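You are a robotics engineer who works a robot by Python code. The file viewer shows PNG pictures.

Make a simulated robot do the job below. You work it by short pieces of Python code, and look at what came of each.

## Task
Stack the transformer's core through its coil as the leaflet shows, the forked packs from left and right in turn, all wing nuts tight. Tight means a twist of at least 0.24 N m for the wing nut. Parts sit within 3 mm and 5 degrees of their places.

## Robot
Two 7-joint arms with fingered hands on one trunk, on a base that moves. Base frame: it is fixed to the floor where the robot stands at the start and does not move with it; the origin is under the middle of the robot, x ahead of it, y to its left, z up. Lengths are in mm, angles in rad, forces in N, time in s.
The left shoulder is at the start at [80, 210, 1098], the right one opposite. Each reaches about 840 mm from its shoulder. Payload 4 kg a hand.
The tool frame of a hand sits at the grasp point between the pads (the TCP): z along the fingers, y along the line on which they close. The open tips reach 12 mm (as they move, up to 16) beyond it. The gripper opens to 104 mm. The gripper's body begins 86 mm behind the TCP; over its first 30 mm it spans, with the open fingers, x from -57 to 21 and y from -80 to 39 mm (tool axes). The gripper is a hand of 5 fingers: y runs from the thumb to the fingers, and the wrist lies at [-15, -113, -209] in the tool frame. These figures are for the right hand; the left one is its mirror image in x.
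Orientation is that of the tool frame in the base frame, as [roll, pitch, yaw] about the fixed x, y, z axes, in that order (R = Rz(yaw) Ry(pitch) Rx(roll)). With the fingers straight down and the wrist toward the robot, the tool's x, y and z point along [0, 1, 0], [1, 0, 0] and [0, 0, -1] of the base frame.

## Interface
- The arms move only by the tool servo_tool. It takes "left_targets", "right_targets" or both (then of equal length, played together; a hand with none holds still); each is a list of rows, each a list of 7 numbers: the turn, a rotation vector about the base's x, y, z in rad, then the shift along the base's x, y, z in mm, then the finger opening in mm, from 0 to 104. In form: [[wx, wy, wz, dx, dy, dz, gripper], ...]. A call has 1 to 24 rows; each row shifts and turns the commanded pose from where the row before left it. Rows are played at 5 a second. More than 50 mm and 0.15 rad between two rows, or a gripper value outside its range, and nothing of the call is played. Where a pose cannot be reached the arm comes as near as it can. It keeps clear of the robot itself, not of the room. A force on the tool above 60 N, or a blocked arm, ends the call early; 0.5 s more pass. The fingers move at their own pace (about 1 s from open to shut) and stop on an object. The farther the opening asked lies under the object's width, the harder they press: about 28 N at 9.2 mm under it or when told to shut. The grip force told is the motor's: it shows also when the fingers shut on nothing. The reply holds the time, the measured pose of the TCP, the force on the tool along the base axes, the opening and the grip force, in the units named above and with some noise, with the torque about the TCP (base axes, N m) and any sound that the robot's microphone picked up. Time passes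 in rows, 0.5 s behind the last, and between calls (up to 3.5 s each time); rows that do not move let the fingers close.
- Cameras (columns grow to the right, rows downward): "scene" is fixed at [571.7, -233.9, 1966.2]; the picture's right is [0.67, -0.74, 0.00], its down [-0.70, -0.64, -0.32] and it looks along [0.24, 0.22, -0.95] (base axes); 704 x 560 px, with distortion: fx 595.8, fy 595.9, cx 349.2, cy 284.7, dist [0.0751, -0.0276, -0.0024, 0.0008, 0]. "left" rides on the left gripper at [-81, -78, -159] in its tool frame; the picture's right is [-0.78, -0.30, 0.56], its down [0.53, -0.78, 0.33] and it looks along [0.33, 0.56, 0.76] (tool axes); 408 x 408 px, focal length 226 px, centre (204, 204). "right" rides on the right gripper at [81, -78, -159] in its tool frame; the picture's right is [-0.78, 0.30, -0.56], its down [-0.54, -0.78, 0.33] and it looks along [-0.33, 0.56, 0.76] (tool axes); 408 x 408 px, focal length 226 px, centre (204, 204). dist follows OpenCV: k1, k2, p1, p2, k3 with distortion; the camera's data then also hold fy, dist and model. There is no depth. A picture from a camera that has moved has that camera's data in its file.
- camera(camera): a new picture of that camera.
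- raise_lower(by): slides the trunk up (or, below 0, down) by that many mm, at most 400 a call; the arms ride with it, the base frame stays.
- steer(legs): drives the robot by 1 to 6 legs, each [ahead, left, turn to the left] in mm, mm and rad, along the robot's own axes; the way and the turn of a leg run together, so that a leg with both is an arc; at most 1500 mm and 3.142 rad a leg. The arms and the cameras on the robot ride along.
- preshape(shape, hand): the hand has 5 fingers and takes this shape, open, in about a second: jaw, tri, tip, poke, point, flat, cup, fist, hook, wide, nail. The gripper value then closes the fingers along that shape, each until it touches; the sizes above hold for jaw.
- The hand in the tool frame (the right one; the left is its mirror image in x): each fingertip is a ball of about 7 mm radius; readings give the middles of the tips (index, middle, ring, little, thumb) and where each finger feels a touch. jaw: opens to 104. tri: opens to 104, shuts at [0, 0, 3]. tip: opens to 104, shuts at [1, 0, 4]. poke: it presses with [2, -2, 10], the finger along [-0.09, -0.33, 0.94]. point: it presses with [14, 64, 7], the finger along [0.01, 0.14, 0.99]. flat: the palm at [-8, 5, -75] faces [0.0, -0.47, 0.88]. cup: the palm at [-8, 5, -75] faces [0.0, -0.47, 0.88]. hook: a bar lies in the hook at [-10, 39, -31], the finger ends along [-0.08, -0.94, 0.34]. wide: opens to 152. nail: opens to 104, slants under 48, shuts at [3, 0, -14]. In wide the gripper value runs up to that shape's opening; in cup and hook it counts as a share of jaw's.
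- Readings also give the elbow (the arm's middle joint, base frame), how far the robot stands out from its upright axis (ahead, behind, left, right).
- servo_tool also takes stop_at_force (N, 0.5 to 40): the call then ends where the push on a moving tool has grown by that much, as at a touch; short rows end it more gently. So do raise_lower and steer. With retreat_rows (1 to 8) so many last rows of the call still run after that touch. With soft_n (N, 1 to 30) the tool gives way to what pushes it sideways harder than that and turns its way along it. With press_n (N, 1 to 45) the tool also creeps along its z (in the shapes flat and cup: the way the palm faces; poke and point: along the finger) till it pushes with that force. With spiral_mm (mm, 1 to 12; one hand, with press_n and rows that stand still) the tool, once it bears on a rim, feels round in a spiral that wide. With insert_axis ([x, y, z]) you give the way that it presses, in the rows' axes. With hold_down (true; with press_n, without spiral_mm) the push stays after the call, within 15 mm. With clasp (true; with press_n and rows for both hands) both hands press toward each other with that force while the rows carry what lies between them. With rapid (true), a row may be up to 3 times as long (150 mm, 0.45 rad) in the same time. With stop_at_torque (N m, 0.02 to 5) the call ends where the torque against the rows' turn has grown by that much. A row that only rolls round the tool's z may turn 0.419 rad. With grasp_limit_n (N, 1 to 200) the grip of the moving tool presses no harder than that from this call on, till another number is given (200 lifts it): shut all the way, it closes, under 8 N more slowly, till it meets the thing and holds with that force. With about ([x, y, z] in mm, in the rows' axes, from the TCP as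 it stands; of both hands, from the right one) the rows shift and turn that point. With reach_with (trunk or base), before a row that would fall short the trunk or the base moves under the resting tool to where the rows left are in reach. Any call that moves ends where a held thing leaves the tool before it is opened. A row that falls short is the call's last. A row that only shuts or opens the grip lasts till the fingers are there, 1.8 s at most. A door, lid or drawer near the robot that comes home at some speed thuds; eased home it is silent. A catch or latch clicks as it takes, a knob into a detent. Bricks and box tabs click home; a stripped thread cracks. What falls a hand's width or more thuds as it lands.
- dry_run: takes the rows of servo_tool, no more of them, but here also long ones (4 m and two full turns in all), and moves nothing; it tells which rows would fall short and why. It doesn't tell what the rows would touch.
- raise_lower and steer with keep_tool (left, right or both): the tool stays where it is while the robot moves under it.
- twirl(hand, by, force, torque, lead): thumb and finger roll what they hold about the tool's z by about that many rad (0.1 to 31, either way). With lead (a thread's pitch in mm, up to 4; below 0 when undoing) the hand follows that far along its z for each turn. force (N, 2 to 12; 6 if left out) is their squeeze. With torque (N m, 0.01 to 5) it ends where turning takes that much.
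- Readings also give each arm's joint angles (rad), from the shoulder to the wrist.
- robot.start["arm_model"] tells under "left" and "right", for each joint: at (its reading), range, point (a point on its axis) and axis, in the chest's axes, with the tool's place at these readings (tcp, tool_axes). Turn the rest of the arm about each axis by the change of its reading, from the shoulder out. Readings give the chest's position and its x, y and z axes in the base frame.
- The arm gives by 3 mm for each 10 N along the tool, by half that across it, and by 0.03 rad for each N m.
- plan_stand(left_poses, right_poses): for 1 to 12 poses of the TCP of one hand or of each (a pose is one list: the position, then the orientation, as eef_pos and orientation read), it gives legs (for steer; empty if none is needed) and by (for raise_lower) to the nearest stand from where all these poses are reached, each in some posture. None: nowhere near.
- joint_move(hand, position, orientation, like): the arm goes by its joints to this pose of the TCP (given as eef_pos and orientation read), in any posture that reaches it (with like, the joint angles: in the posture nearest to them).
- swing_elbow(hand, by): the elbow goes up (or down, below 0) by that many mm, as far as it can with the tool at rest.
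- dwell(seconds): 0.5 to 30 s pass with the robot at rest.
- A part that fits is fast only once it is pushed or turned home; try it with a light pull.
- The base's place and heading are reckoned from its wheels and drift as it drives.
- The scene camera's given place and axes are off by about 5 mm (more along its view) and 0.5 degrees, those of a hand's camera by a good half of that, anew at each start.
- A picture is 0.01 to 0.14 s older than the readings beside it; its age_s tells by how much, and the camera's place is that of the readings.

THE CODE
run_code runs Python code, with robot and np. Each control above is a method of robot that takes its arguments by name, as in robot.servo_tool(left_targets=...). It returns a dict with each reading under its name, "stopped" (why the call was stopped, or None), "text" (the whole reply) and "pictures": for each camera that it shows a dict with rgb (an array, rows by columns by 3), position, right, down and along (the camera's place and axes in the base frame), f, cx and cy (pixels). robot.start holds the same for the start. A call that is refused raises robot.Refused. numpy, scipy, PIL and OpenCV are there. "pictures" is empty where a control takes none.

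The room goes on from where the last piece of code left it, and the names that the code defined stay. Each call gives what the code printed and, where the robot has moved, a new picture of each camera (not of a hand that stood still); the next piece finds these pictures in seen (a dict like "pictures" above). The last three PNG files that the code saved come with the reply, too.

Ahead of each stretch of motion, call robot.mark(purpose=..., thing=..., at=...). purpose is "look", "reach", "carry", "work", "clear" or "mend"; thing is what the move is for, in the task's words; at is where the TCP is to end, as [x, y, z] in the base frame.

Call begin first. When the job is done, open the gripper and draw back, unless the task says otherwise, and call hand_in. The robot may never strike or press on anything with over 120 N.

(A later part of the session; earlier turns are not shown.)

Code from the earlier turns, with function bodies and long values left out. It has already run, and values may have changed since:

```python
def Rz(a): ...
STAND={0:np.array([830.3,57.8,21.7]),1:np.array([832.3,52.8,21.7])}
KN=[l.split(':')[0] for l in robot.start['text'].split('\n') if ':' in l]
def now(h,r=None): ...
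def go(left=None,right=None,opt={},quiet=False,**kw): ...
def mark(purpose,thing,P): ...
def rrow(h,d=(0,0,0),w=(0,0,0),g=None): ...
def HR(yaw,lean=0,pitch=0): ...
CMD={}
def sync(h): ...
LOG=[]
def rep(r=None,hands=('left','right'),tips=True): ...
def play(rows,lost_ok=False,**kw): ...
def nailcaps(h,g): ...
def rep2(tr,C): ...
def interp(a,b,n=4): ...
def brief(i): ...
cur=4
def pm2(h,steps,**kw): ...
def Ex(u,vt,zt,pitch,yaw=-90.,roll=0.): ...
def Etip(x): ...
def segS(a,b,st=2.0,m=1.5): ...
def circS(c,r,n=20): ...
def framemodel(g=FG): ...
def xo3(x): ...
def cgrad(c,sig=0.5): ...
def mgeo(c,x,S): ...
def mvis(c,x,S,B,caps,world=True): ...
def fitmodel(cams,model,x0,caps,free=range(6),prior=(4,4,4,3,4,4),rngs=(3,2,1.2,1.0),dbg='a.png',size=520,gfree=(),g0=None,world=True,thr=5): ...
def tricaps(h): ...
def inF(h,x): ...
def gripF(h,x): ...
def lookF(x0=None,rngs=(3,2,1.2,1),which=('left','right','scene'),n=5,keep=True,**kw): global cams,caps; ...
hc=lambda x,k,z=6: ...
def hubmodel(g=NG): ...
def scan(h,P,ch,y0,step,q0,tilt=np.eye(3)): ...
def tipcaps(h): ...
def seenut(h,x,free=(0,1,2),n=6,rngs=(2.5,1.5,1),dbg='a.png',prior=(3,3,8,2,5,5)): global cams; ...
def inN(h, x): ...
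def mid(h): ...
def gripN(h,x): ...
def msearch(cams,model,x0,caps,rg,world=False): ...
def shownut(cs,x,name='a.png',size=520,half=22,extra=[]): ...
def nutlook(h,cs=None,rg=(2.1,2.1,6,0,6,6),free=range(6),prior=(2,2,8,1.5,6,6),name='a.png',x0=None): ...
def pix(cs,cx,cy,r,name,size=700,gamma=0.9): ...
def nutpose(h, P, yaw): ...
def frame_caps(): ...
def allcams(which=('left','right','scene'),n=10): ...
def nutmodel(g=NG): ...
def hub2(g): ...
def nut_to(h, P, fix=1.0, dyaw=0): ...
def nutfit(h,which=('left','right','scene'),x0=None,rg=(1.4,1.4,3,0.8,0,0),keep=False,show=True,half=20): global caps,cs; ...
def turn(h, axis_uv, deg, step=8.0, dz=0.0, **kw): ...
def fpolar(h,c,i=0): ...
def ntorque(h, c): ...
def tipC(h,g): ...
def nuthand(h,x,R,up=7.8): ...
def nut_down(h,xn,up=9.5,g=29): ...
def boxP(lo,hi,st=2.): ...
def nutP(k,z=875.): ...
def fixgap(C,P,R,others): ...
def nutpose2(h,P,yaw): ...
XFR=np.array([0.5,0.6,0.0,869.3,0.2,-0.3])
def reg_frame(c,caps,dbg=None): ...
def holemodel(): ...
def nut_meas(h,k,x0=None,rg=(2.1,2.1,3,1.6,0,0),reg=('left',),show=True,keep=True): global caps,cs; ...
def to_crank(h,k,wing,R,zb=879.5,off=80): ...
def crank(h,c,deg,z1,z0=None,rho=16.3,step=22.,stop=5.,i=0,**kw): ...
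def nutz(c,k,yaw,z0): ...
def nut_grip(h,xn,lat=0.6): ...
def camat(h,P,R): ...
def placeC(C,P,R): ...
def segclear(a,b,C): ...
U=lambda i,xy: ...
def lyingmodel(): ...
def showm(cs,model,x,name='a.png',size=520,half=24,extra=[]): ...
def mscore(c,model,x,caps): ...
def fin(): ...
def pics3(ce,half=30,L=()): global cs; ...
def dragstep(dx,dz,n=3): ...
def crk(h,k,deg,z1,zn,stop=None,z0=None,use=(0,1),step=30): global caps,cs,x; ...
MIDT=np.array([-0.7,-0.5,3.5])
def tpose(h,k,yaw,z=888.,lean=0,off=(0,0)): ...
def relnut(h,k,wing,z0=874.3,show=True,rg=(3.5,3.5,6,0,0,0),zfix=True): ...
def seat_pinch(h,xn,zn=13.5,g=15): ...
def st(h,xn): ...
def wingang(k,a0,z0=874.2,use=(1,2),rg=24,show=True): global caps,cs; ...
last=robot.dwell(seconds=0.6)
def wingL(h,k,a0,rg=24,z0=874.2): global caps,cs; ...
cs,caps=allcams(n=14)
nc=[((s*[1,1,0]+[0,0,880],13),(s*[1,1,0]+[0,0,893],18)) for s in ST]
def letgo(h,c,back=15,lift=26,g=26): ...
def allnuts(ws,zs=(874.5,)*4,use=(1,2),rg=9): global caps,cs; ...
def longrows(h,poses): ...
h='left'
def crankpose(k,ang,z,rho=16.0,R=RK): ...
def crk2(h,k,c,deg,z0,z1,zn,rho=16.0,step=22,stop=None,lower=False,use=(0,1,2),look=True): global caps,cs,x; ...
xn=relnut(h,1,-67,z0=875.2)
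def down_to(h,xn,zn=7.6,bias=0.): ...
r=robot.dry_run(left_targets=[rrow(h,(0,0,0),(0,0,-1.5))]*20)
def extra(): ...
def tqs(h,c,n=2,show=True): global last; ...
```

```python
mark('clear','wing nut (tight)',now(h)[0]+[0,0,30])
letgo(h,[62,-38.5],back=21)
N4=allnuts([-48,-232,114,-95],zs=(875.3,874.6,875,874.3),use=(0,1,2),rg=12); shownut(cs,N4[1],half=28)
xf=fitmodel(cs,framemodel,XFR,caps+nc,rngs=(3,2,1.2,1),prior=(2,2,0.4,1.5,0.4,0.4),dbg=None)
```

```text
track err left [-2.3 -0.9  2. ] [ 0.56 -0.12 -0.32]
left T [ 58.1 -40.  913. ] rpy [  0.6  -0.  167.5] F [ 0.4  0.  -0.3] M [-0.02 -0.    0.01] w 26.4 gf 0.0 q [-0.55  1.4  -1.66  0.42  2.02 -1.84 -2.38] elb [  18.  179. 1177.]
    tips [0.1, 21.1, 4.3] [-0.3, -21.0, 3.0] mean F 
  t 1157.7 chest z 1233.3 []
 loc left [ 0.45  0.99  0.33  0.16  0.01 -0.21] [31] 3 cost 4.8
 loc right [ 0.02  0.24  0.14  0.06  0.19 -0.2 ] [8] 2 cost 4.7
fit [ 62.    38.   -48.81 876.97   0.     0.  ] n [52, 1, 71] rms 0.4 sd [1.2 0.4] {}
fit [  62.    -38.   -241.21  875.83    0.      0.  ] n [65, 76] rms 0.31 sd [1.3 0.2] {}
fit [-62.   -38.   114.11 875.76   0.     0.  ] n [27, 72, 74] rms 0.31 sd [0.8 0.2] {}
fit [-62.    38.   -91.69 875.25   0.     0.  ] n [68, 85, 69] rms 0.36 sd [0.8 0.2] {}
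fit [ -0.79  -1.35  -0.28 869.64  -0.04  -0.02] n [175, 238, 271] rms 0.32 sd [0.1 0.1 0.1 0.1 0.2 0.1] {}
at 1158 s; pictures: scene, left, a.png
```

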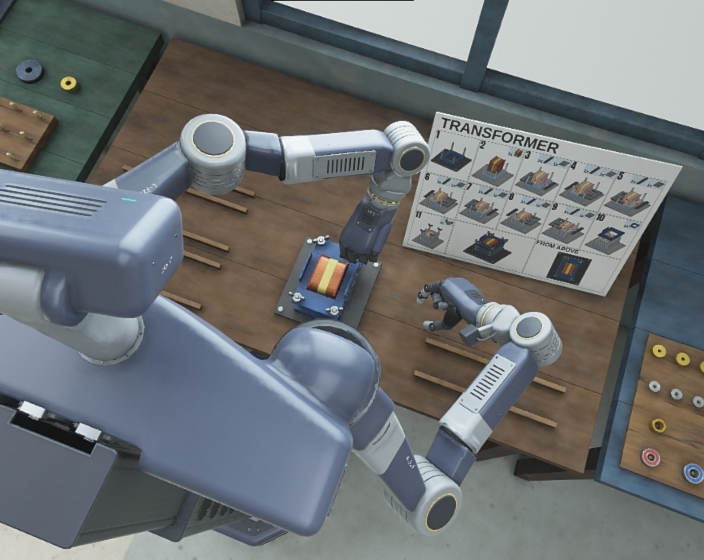

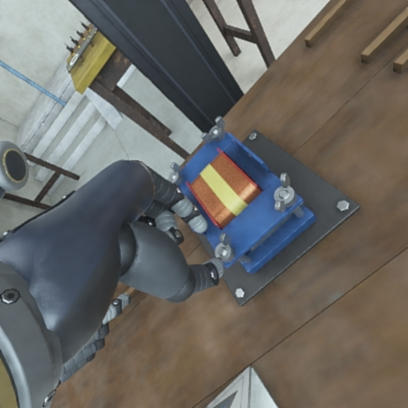

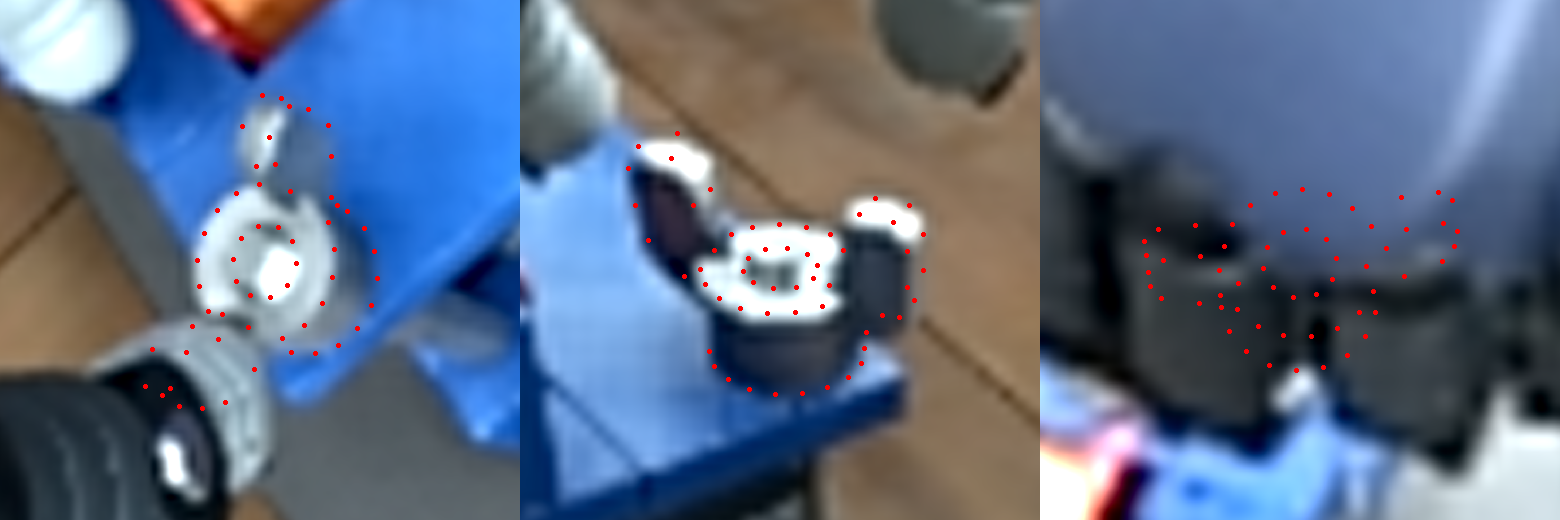

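```python
sync(h); P0,R0=CMD[h]; A=crankpose(0,-49+180+70,909,rho=15)
wl=[(P0+[2,8,12],HR(-180),30),(np.array([58.,30,932]),HR(-140,0,4),65),(A[0]+[0,-4,6],HR(-100,0,10),100),A+(104,)]
mark('reach','wing nut (third, to run it home)',A[0]-[0,0,17])
go(left=wl,vmax=22,wmax=0.135,rnd=15); xn=relnut(h,0,-49,z0=876.3)
```

```text
track err left [-0.1  1.4  0.2] [-0.18 -0.1  -0.11]
left T [ 52.3  90.2 921.5] rpy [  0.1   9.8 -95.1] F [0.3 0.3 0. ] M [0.01 0.01 0.01] w 98.6 gf 0.1 q [ 0.4   1.54 -1.85  1.71  1.69 -0.86 -0.43] elb [  20.  451. 1225.]
    tips [-0.2, 58.1, 2.6] [0.0, -60.3, 0.6] mean F 
  t 1161.2 chest z 1232.8 []
fit [ 62.68  37.54 -51.57 876.3    0.     0.  ] n [104] rms 0.35 sd [0.3 0.3 1. ] {}
[[5.3, -15.2, 32.7], [-111.0, -15.2, 54.9]]
at 1161 s; pictures: scene, left, a.png
```

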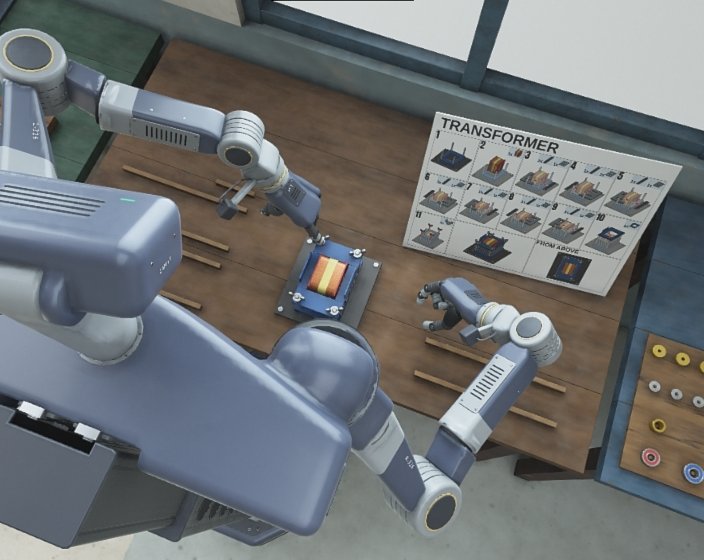

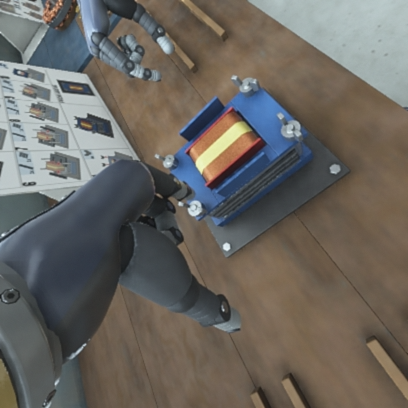

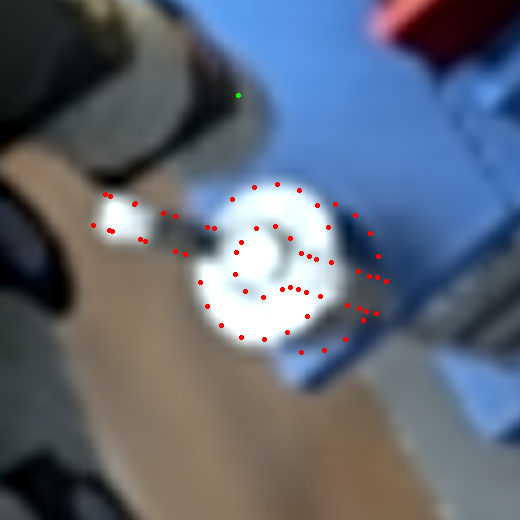

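```python
c0=np.array([62.5,37.7]); mark('work','wing nut (run it home)',CMD[h][0]-[0,0,17])
crk2(h,0,c0,-290,892.8,892,875.5,rho=15,lower=True,step=19)
```

```text
track err left [ 0.  -0.1  0.4] [-0.17 -0.26 -0.27]
left T [ 62.   79.  904.4] rpy [  0.3   9.8 -95.2] F [-1.7  0.1  0.4] M [-0.06  0.01 -0.08] w 103.7 gf 0.0 q [ 0.35  1.48 -1.88  1.63  1.66 -0.83 -0.46] elb [  28.  438. 1214.]
    tips [-2.3, 62.3, 0.8] [0.2, -60.0, 1.2] mean F 
  t 1165.6 chest z 1238.2 ['left_touch: [[2.6, 60.0, 3.3], -, -, -, -]']
finger [  21.2 -113.2  893. ] None [-0.011, -0.029]
 loc left [ 0.07 -0.01 -0.17  0.   -0.08 -0.24] [7] 2 cost 2.8
 loc right [ 0.49  0.44  0.55  0.16  0.07 -0.36] [8] 2 cost 7.0
fit [ 62.    38.   -85.27 875.38   0.     0.  ] n [69, 15, 33] rms 0.33 sd [1.2 0.3] {}
at 1166 s; pictures: scene, left, a.png
```

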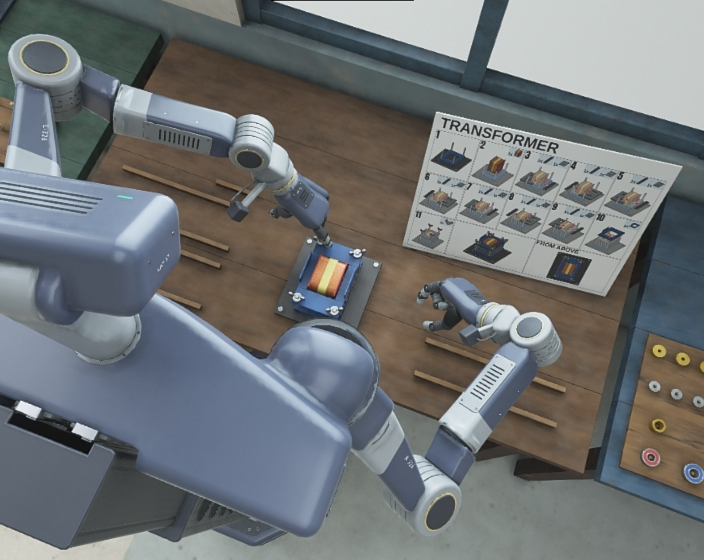

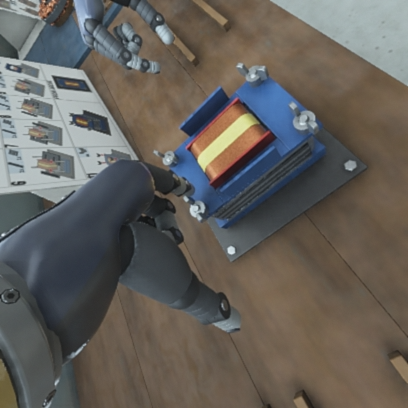

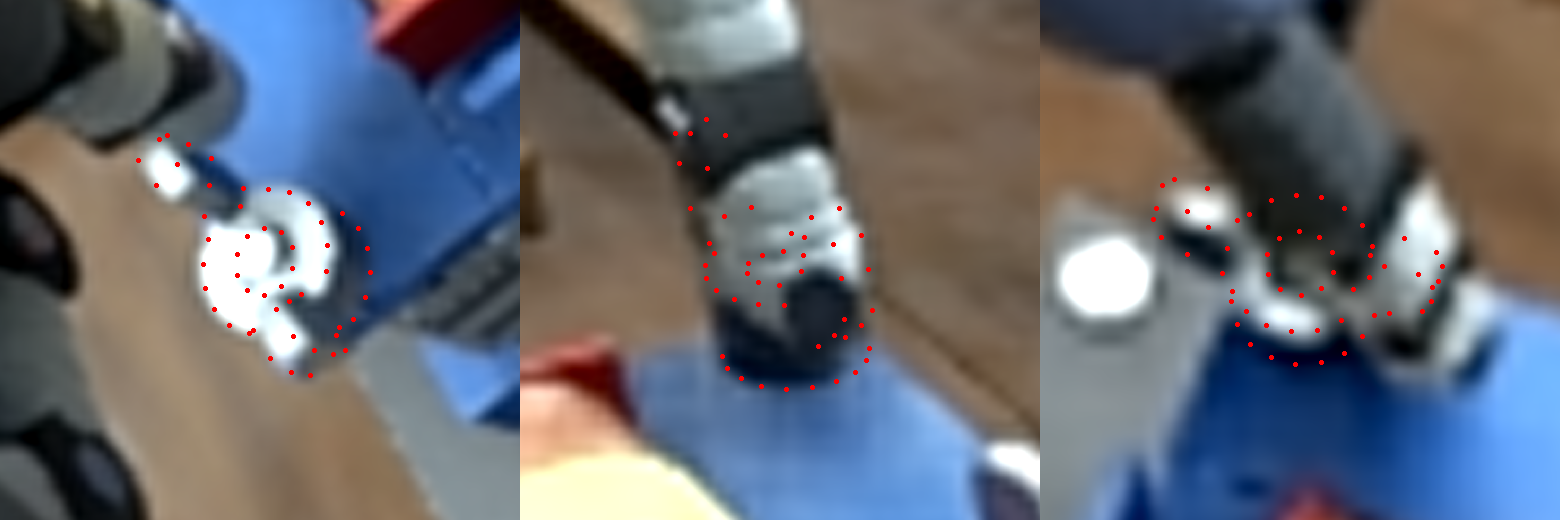

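```python
P0,R0=CMD[h]; A=tpose(h,0,-3,z=902); mark('reach','wing nut (to tighten it)',A[0]-[0,0,19])
go(left=[(P0+[-2,-2,5],R0,104),(P0+[-2,-2,20],R0,98),(P0*0.45+A[0]*0.55+[0,0,18],HR(-50,0,4),50),(A[0]+[0,0,4],HR(-9),24),A+(21,)],vmax=16,wmax=0.135,rnd=6)
xn=relnut(h,0,-85,z0=875.4)
```

```text
track err left [0.5 2.2 0.6] [ 0.06 -0.04  0.14]
left T [ 63.1  40.8 906.1] rpy [ 0.1 -0.  -2.9] F [-0.2  0.2 -0.2] M [-0.01 -0.01  0.04] w 20.9 gf 0.0 q [ 0.03  1.34 -1.82  1.81  0.66 -1.55  1.85] elb [  43.  340. 1161.]
    tips [-1.1, 15.9, 4.7] [-0.6, -17.3, 3.1] mean F 
  t 1169.1 chest z 1228.1 []
fit [ 61.05  37.02 -86.72 875.4    0.     0.  ] n [74] rms 0.36 sd [0.1 0.2 0.9] {}
[[17.7, 3.1, 26.0], [-15.5, 3.1, 27.6]]
at 1169 s; pictures: scene, left, a.png
```

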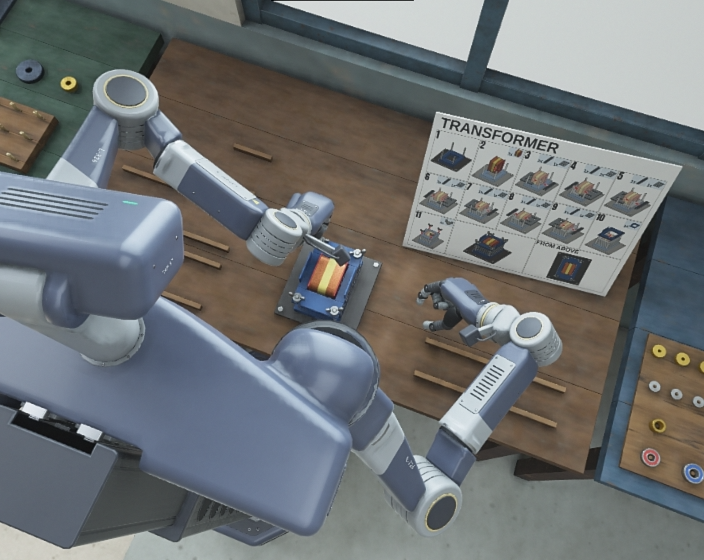

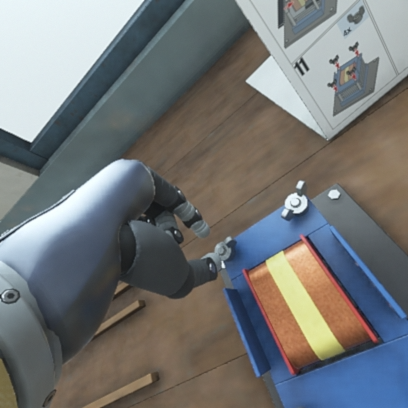

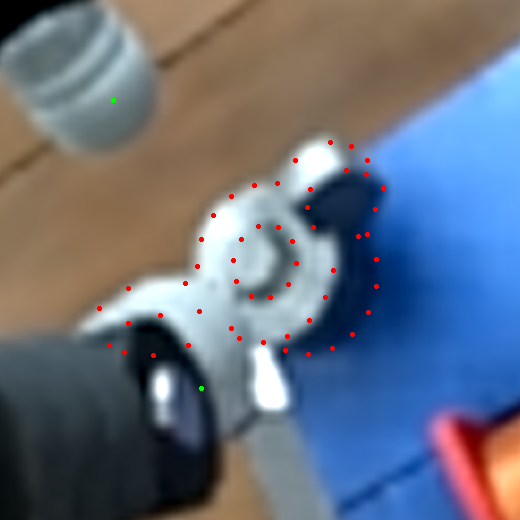

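```python
xn[:2]+=[0.6,0.5]; xn[3]=875.2
down_to(h,xn,zn=8.0,bias=0.3)
P,R=now(h); d=np.r_[(xn[:2]-(P+R@MIDT)[:2])*0.6,0.4 if last['stopped'] else 0]; print(d)
play({h:[rrow(h,d),rrow(h,g=0)]},grasp_limit_n=11,quiet=True); st(h,xn); rep(hands=[h]); print(mid(h))
r=robot.dry_run(left_targets=[rrow(h,(0,0,0),(0,0,-11.5))]*24); print(r['text'][:260])
```

```text
[ -0.6   1.1 -11.5]
None
tips [[18.1, 1.4, 6.6], [-17.3, 1.4, 7.5]] tool [-0.2, 17.1, 4.1] [-0.2, -18.3, 3.2] touch None w 22.3 gf 0.1 tq [-0.001]
[-0.31041778 -0.51662253  0.        ]
tips [[11.3, 0.9, 7.5], [-13.4, 0.9, 8.5]] tool [-1.3, 10.6, 4.1] [1.0, -14.0, 3.1] touch [[0.2, 6.3, 4.6], None, None, None, [-1.1, -10.3, 2.5]] w 12.7 gf 11.1 tq [-0.019]
left T [ 62.4  38.6 886.8] rpy [ 0.  -0.  -3.2] F [-0.6  0.   0.3] M [-0.   -0.01 -0.02] w 12.7 gf 11.1 q [ 0.02  1.3  -1.86  1.77  0.61 -1.52  1.86] elb [  40.  340. 1154.]
    tips [-1.3, 10.6, 4.1] [1.0, -14.0, 3.1] mean F 
  t 1173.1 chest z 1228.1 ['left_touch: [[0.2, 6.3, 4.6], -, -, -, [-1.1, -10.3, 2.5]]']
[ 60.72248     38.57196134 883.19899312]
every row is in reach
left fingertips at the last pose, as now bent (base frame): [[879.0, 125.0, 882.0], [872.0, 109.0, 938.0], [858.0, 102.0, 946.0], [847.0, 98.0, 952.0], [883.0, 99.0, 883.0]]
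at 1173 s; pictures: scene, left
```

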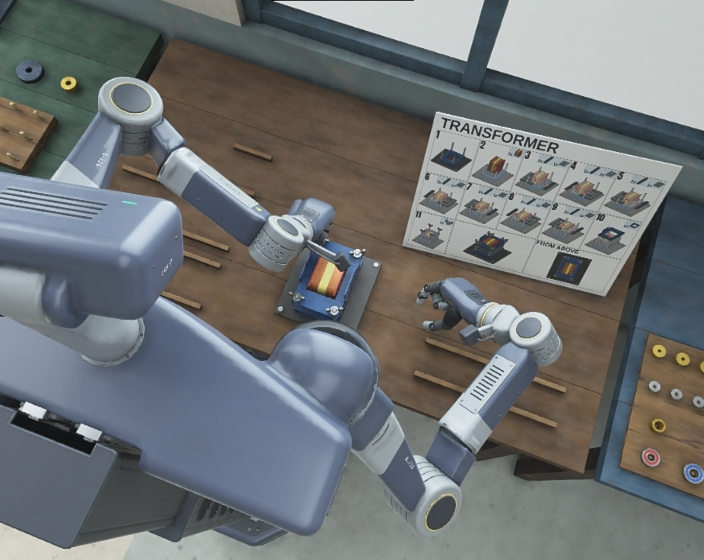

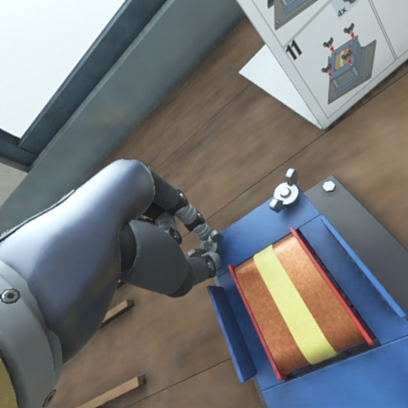

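```python
mark('work','wing nut (tighten it)',now(h)[0]); c0=np.array([61.7,38.1])
turn(h,c0,-110,step=5,stop_at_torque=0.26); st(h,xn); print(tqs(h,c0,1)); y=wingL(h,0,-165,rg=33,z0=875)
```

```text
left T [ 61.5  37.  886. ] rpy [   0.1   -0.1 -112.4] F [-0.5  0.6  1.3] M [-0.04 -0.01  0.27] w 11.7 gf 11.4 q [ 0.26  1.41 -1.88  1.42  2.04 -0.84 -1.06] elb [  32.  411. 1186.]
    tips [0.1, 12.0, 4.6] [-3.3, -13.2, 1.9] mean F 
  t 1178.6 chest z 1230.4 ['left_touch: [[-2.5, 10.2, 4.0], -, -, -, [0.3, -11.7, 2.4]]']
tips [[12.5, -1.5, 6.2], [-12.9, -1.5, 8.9]] tool [0.1, 12.0, 4.6] [-3.3, -13.2, 1.9] touch [[-2.5, 10.2, 4.0], None, None, None, [0.3, -11.7, 2.4]] w 11.7 gf 11.4 tq [0.27]
[ 61.6  36.9 886. ] mean [-1.8  0.1  1.1] tq 0.258 [0.1, 12.0, 4.6] [-3.3, -13.2, 1.9] 10.7 []
0.258
 loc left [ 0.28  0.58 -0.43  0.11 -0.16 -0.26] [7] 2 cost 5.2
 loc right [ 0.49  0.43  0.5   0.15  0.08 -0.35] [8] 2 cost 6.6
fit [  61.27   37.86 -130.17  875.      0.      0.  ] n [33] rms 0.27 sd [0.3 0.5 3.6] {}
tips line -104.6
at 1179 s; pictures: scene, left, a.png
```

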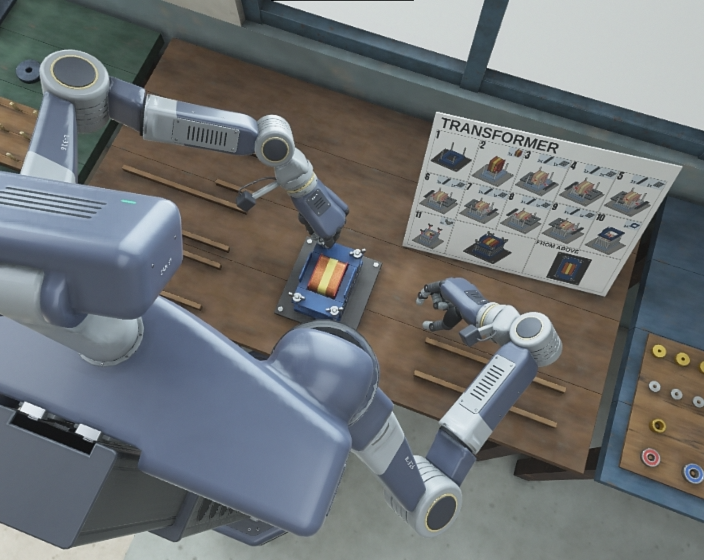

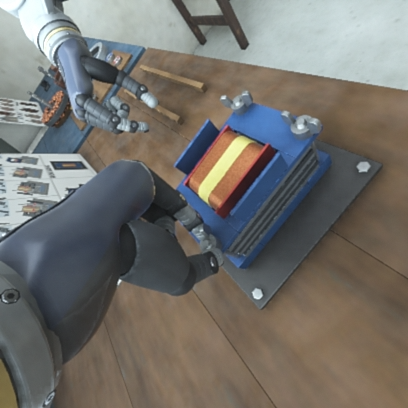

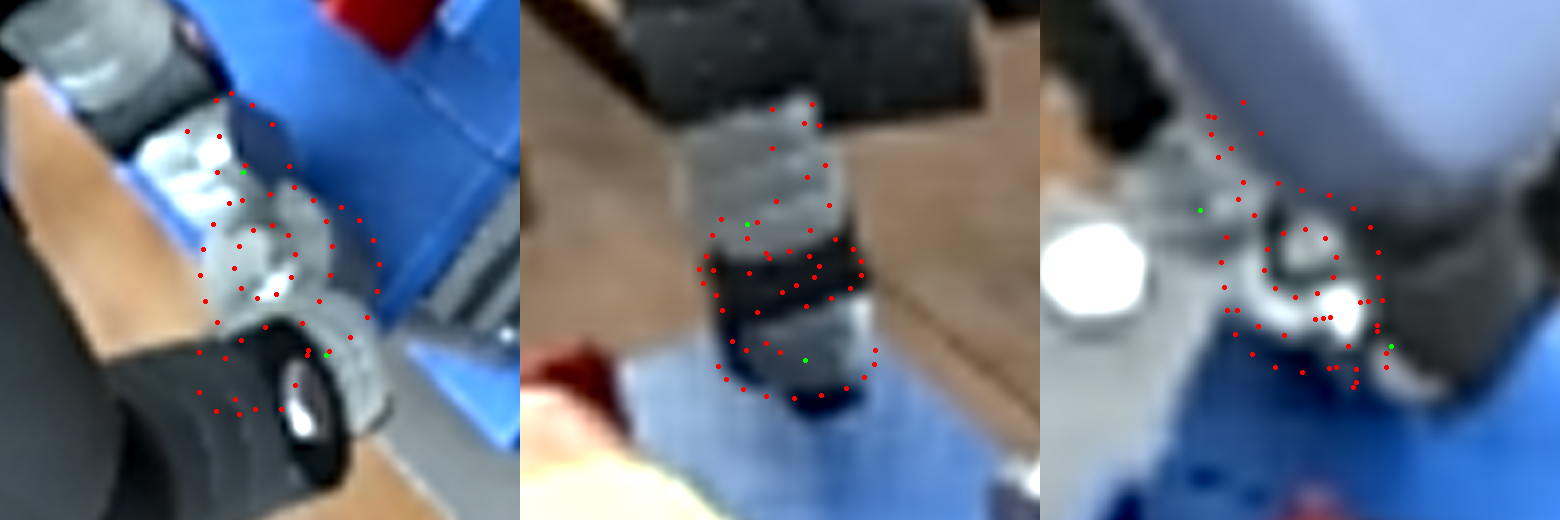

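```python
turn(h,c0,-36,step=2.0,stop_at_torque=0.13); st(h,xn); print(tqs(h,c0,2)); y=wingL(h,0,-145,rg=15,z0=875)
```

```text
left T [ 62.9  35.3 886.9] rpy [   0.7   -0.  -125.7] F [ 1.5 -0.8 -0.3] M [-0.1  -0.08  0.4 ] w 10.1 gf 10.6 q [ 0.2   1.38 -1.82  1.3   2.1  -1.02 -1.33] elb [  34.  393. 1176.]
    tips [-0.9, 11.1, 4.1] [-8.6, -10.5, 1.9] mean F 
  t 1181.8 chest z 1230.4 ['left_touch: [[-3.1, 10.5, 4.2], -, -, -, [-4.5, -13.8, -3.4]]', 'stopped in row 8 (left hand): the torque grew by the amount asked; the commanded pose is now the measured one']
tips [[11.9, -2.8, 7.6], [-11.0, -2.8, 9.7]] tool [-0.9, 11.1, 4.1] [-8.6, -10.5, 1.9] touch [[-3.1, 10.5, 4.2], None, None, None, [-4.5, -13.8, -3.4]] w 10.1 gf 10.6 tq [0.402]
[ 62.9  35.4 886.8] mean [ 1.6 -1.2  0.4] tq 0.396 [-1.0, 12.6, 3.6] [-8.6, -10.5, 1.9] 11.2 []
[ 62.6  35.3 886.9] mean [ 1.5 -1.3  0.2] tq 0.39 [-0.3, 11.1, 3.4] [-8.6, -10.5, 1.9] 10.8 []
0.393
 loc left [-0.42  0.35 -0.27  0.07 -0.02 -0.29] [7] 2 cost 5.6
 loc right [ 0.47  0.37  0.58  0.16  0.08 -0.38] [8] 2 cost 7.0
fit [  61.15   37.33 -130.03  875.      0.      0.  ] n [22] rms 0.23 sd [0.2 0.5 2.6] {}
tips line -104.4
at 1183 s; pictures: scene, left, a.png
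```

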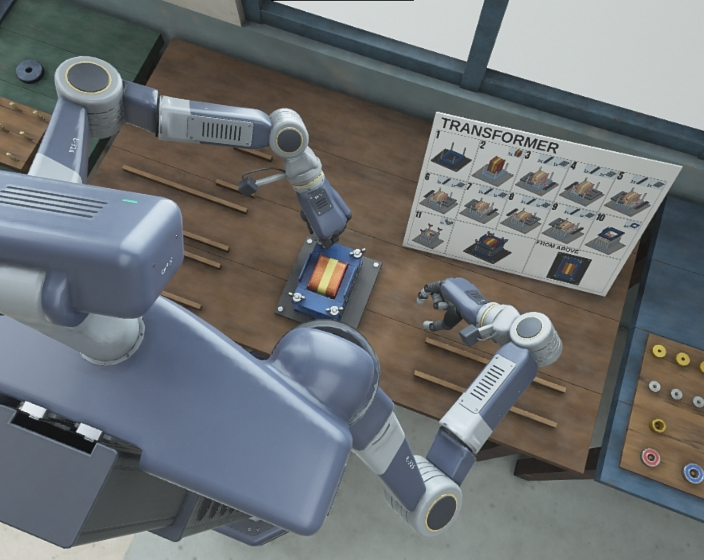

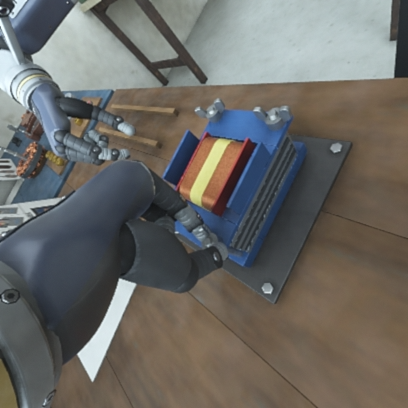

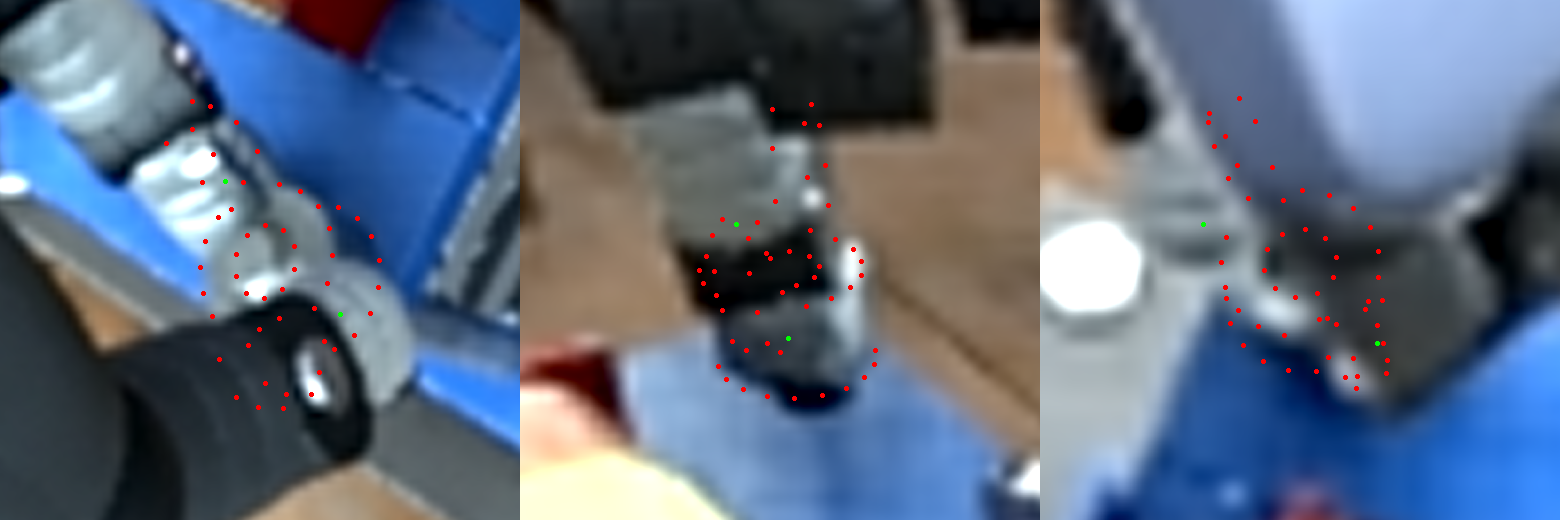

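```python
mark('clear','wing nut (tight)',now(h)[0]+[0,0,30])
letgo(h,c0,back=21)
sync(h); P0,R0=CMD[h]; A=tpose(h,2,-2,z=902); mark('reach','wing nut (fourth, to tighten it)',A[0]-[0,0,19])
go(left=[(P0+[-8,-4,12],HR(-85),24),(np.array([-10.,-8,927]),HR(-45),21),(A[0]+[5,3,12],HR(-8),21),A+(21,)],vmax=20,wmax=0.135,rnd=15)
xn=relnut(h,2,114,z0=875.3)
```

```text
track err left [ 0.3 -1.3 -0.6] [-0.03  0.35 -0.55]
left T [ 62.7  35.4 912.3] rpy [  0.3  -0.1 -94.3] F [ 0.   0.3 -0.1] M [-0.01  0.01  0.01] w 24.9 gf 0.0 q [ 0.3   1.59 -1.98  1.62  1.93 -0.56 -0.58] elb [  30.  419. 1239.]
    tips [-0.7, 20.0, 3.7] [0.1, -20.7, 2.9] mean F 
  t 1185.4 chest z 1228.5 []
  track err left [-0.7  2.1  1.7] [0.29 0.2  0.45]
left T [-62.2 -35.2 907.2] rpy [ 0.3  0.2 -1.5] F [ 0.4 -0.3 -0.6] M [-0.02  0.01  0.02] w 21.8 gf 0.0 q [-0.46  1.36 -1.82  1.74  0.81 -1.77  2.22] elb [  26.  201. 1169.]
    tips [-0.5, 18.2, 4.1] [-1.5, -18.8, 3.1] mean F 
  t 1188.8 chest z 1229.3 []
fit [-64.64 -39.39 112.63 875.3    0.     0.  ] n [76] rms 0.26 sd [0.2 0.2 1.5] {}
[[20.6, 3.2, 27.7], [-16.4, 3.2, 28.9]]
at 1189 s; pictures: scene, left, a.png
```

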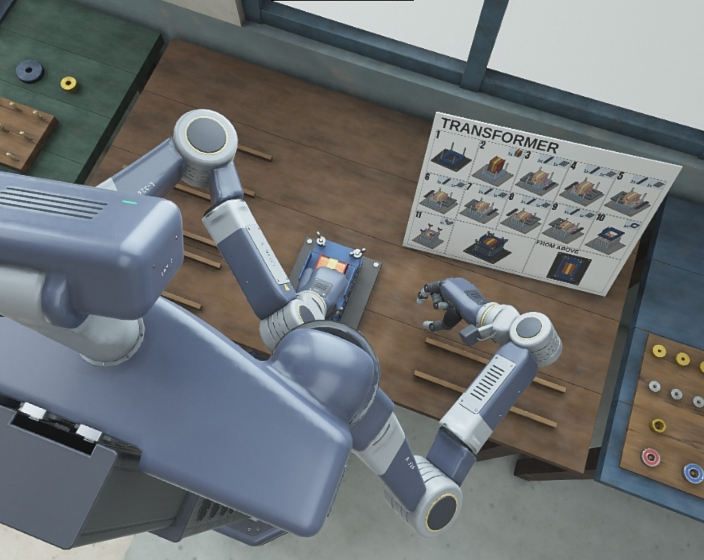

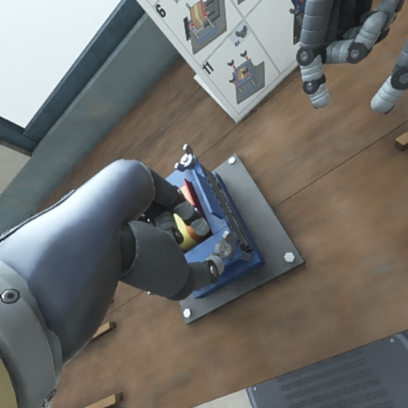

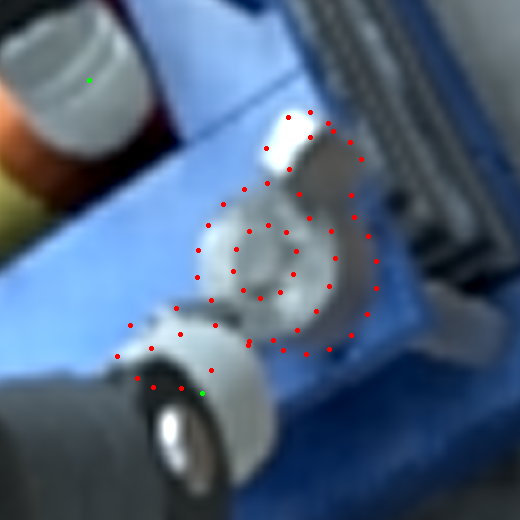

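```python
xn[:2]+=[0.6,0.6]; xn[3]=875.0
down_to(h,xn,zn=8.0,bias=-1.0)
stp=last['stopped']; tch=last.get('left_touch')
P,R=now(h); d=np.r_[(xn[:2]-(P+R@MIDT)[:2])*0.6,0.4 if stp else 0]; print(d)
if inN(h,xn)[:,2].mean()<9.3:
    play({h:[rrow(h,d),rrow(h,g=0)]},grasp_limit_n=11,quiet=True); st(h,xn); rep(hands=[h]); print(mid(h))
    r=robot.dry_run(left_targets=[rrow(h,(0,0,0),(0,0,-11.5))]*24); print(r['text'][:260])
```

```text
[-1.2  1.  -9.4]
None
tips [[18.1, 0.6, 7.4], [-18.9, 0.6, 8.6]] tool [-0.5, 18.2, 4.1] [-1.5, -18.8, 3.1] touch None w 21.8 gf 0.0 tq [0.04]
[ 0.34926971 -0.53100526  0.        ]
tips [[11.5, 0.4, 7.5], [-13.2, 0.4, 9.6]] tool [-0.6, 11.5, 3.8] [0.2, -13.2, 1.9] touch [[-1.1, 6.5, 3.5], None, None, None, [-0.1, -8.8, 1.6]] w 11.2 gf 11.3 tq [0.019]
left T [-64.  -38.2 886.4] rpy [ 0.2  0.3 -1.7] F [2.1 0.8 0.3] M [-0.01 -0.04  0.02] w 11.2 gf 11.3 q [-0.48  1.31 -1.84  1.69  0.77 -1.74  2.22] elb [  18.  197. 1157.]
    tips [-0.6, 11.5, 3.8] [0.2, -13.2, 1.9] mean F 
  t 1192.8 chest z 1229.3 ['left_touch: [[-1.1, 6.5, 3.5], -, -, -, [-0.1, -8.8, 1.6]]']
[-64.91293112 -38.38443954 883.55315657]
every row is in reach
left fingertips at the last pose, as now bent (base frame): [[788.0, 9.0, 882.0], [783.0, -9.0, 938.0], [768.0, -16.0, 946.0], [757.0, -18.0, 952.0], [793.0, -17.0, 884.0]]
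at 1193 s; pictures: scene, left
```

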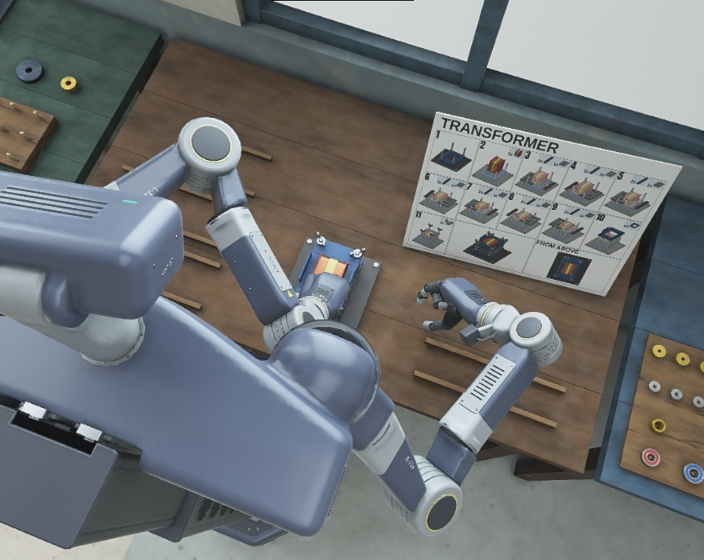

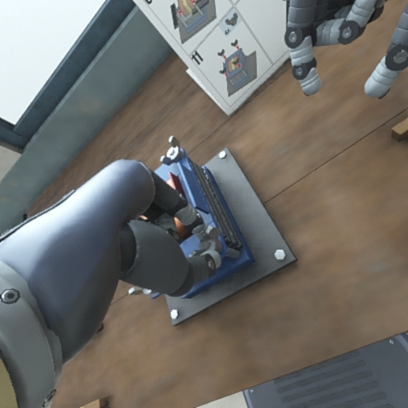

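```python
mark('work','wing nut (tighten it)',now(h)[0]); c2=np.array([-63.3,-38.3])
turn(h,c2,-110,step=5,dz=-0.9,stop_at_torque=0.24); st(h,xn); print(tqs(h,c2,1)); y=wingL(h,2,-150,rg=33,z0=875)
```

```text
left T [-63.6 -39.9 886.9] rpy [   0.2   -0.1 -112. ] F [ 1.5 -4.4  0.4] M [-0.02  0.02  0.03] w 9.5 gf 11.0 q [-0.35  1.91 -2.55  1.67  0.46  0.2   1.28] elb [  18.  228. 1343.]
    tips [-1.0, 12.9, 4.8] [1.8, -12.8, 2.2] mean F 
  t 1197.8 chest z 1230.9 ['left_touch: [[-1.0, 8.7, 4.7], -, -, -, [1.0, -7.2, 2.2]]']
tips [[13.7, 1.3, 7.1], [-12.1, 1.3, 9.7]] tool [-1.0, 12.9, 4.8] [1.8, -12.8, 2.2] touch [[-1.0, 8.7, 4.7], None, None, None, [1.0, -7.2, 2.2]] w 9.5 gf 11.0 tq [0.03]
[-63.5 -39.9 887. ] mean [ 0.4 -4.2  0. ] tq 0.082 [-1.0, 12.9, 4.8] [1.8, -12.8, 2.2] 10.9 []
0.082
 loc left [ 0.17  0.03 -0.05  0.04 -0.01 -0.05] [27] 2 cost 4.9
 loc right [ 0.5   0.4   0.54  0.15  0.07 -0.35] [8] 2 cost 6.3
fit [ -62.31  -38.58 -176.78  875.      0.      0.  ] n [53] rms 0.27 sd [0.2 0.3 1.6] {}
tips line -118.1
at 1198 s; pictures: scene, left, a.png
```

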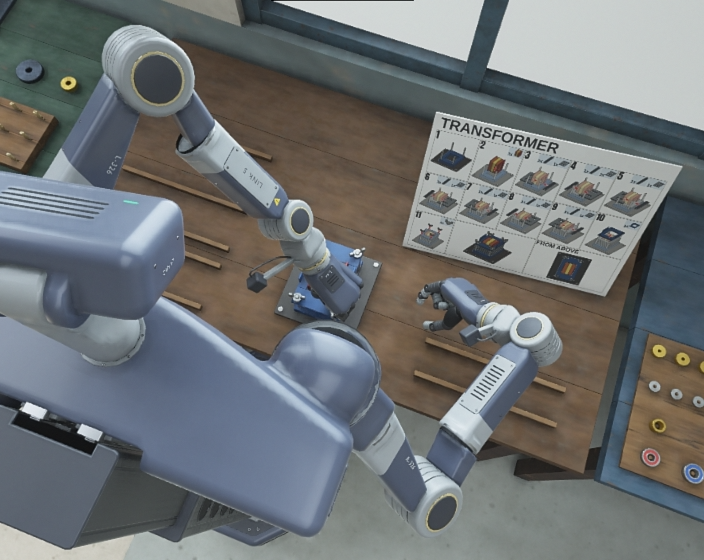

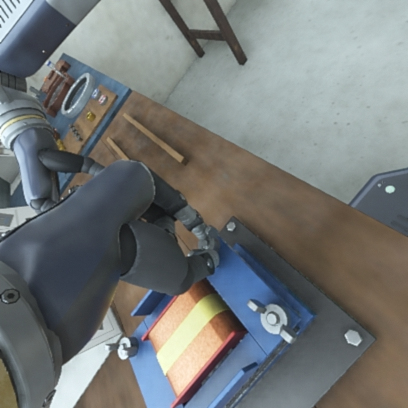

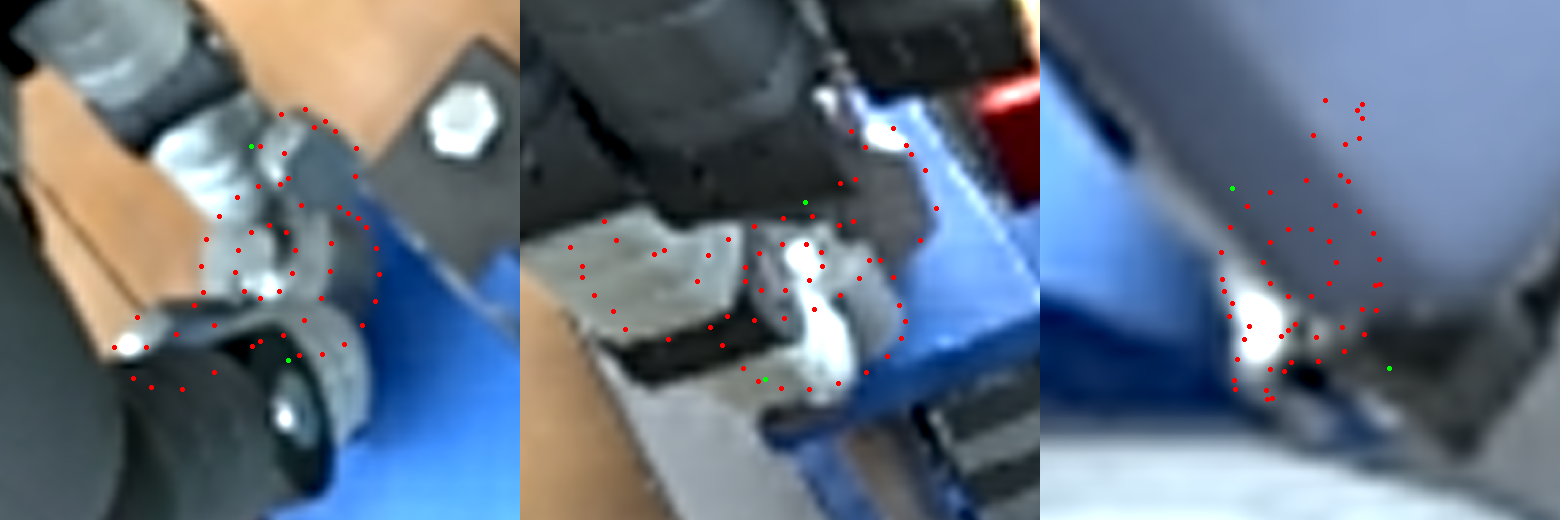

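```python
r=robot.dry_run(left_targets=[rrow(h,(0,0,0),(0,0,-7))]*24); print(r['text'][:400])
print([l for l in last['text'].split('\n') if 'allow' in l], [l for l in LOG[-1][2].split('\n') if 'allow' in l])
```

```text
every row is in reach
left fingertips at the last pose, as now bent (base frame): [[789.0, 11.0, 881.0], [784.0, -6.0, 945.0], [767.0, -11.0, 952.0], [756.0, -14.0, 957.0], [792.0, -15.0, 884.0]]
[] ["left joints allow a turn about the tool's z of: [2.793, -2.967]"]
at 1198 s; pictures: scene
```

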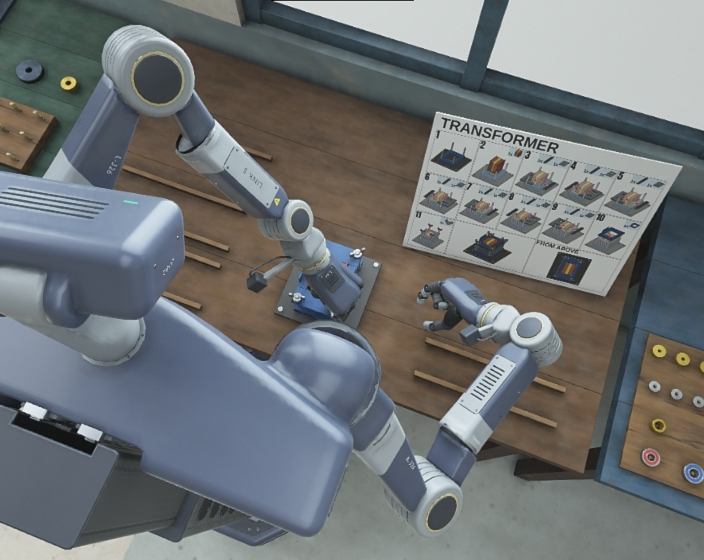

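```python
c2=np.array([-63.0,-39.3])
turn(h,c2,-75,step=4.5,dz=-0.8,stop_at_torque=0.2); st(h,xn); print(tqs(h,c2,1)); y=wingL(h,2,-225,rg=33,z0=874.7)
```

```text
left T [-64.  -39.1 886.1] rpy [  0.3  -0.1 173.3] F [-2.7 -5.   0.3] M [-0.01  0.03  0.01] w 10.6 gf 11.0 q [-0.47  1.6  -2.19  1.06 -0.56  1.31  1.05] elb [  27.  193. 1248.]
    tips [-1.3, 12.8, 4.1] [-0.2, -12.9, 1.7] mean F 
  t 1202.0 chest z 1229.0 ['left_touch: [[-0.8, 7.8, 4.2], -, -, -, [1.4, -7.3, 2.9]]']
tips [[12.7, -0.4, 7.0], [-13.0, -0.4, 9.4]] tool [-1.3, 12.8, 4.1] [-0.2, -12.9, 1.7] touch [[-0.8, 7.8, 4.2], None, None, None, [1.4, -7.3, 2.9]] w 10.6 gf 11.0 tq [0.009]
[-64.  -39.1 886. ] mean [-2.8 -6.4 -0.1] tq 0.036 [-1.3, 12.8, 4.1] [-0.2, -12.9, 1.7] 10.7 []
0.036
 loc left [-0.32  0.86  0.27  0.14  0.07 -0.05] [] 1 cost 1.8
 loc right [ 0.48  0.41  0.52  0.15  0.07 -0.35] [8] 2 cost 6.5
fit [ -60.61  -39.32 -242.62  874.7     0.      0.  ] n [33] rms 0.25 sd [0.3 0.3 1.5] {}
tips line 170.8
at 1203 s; pictures: scene, left, a.png
```

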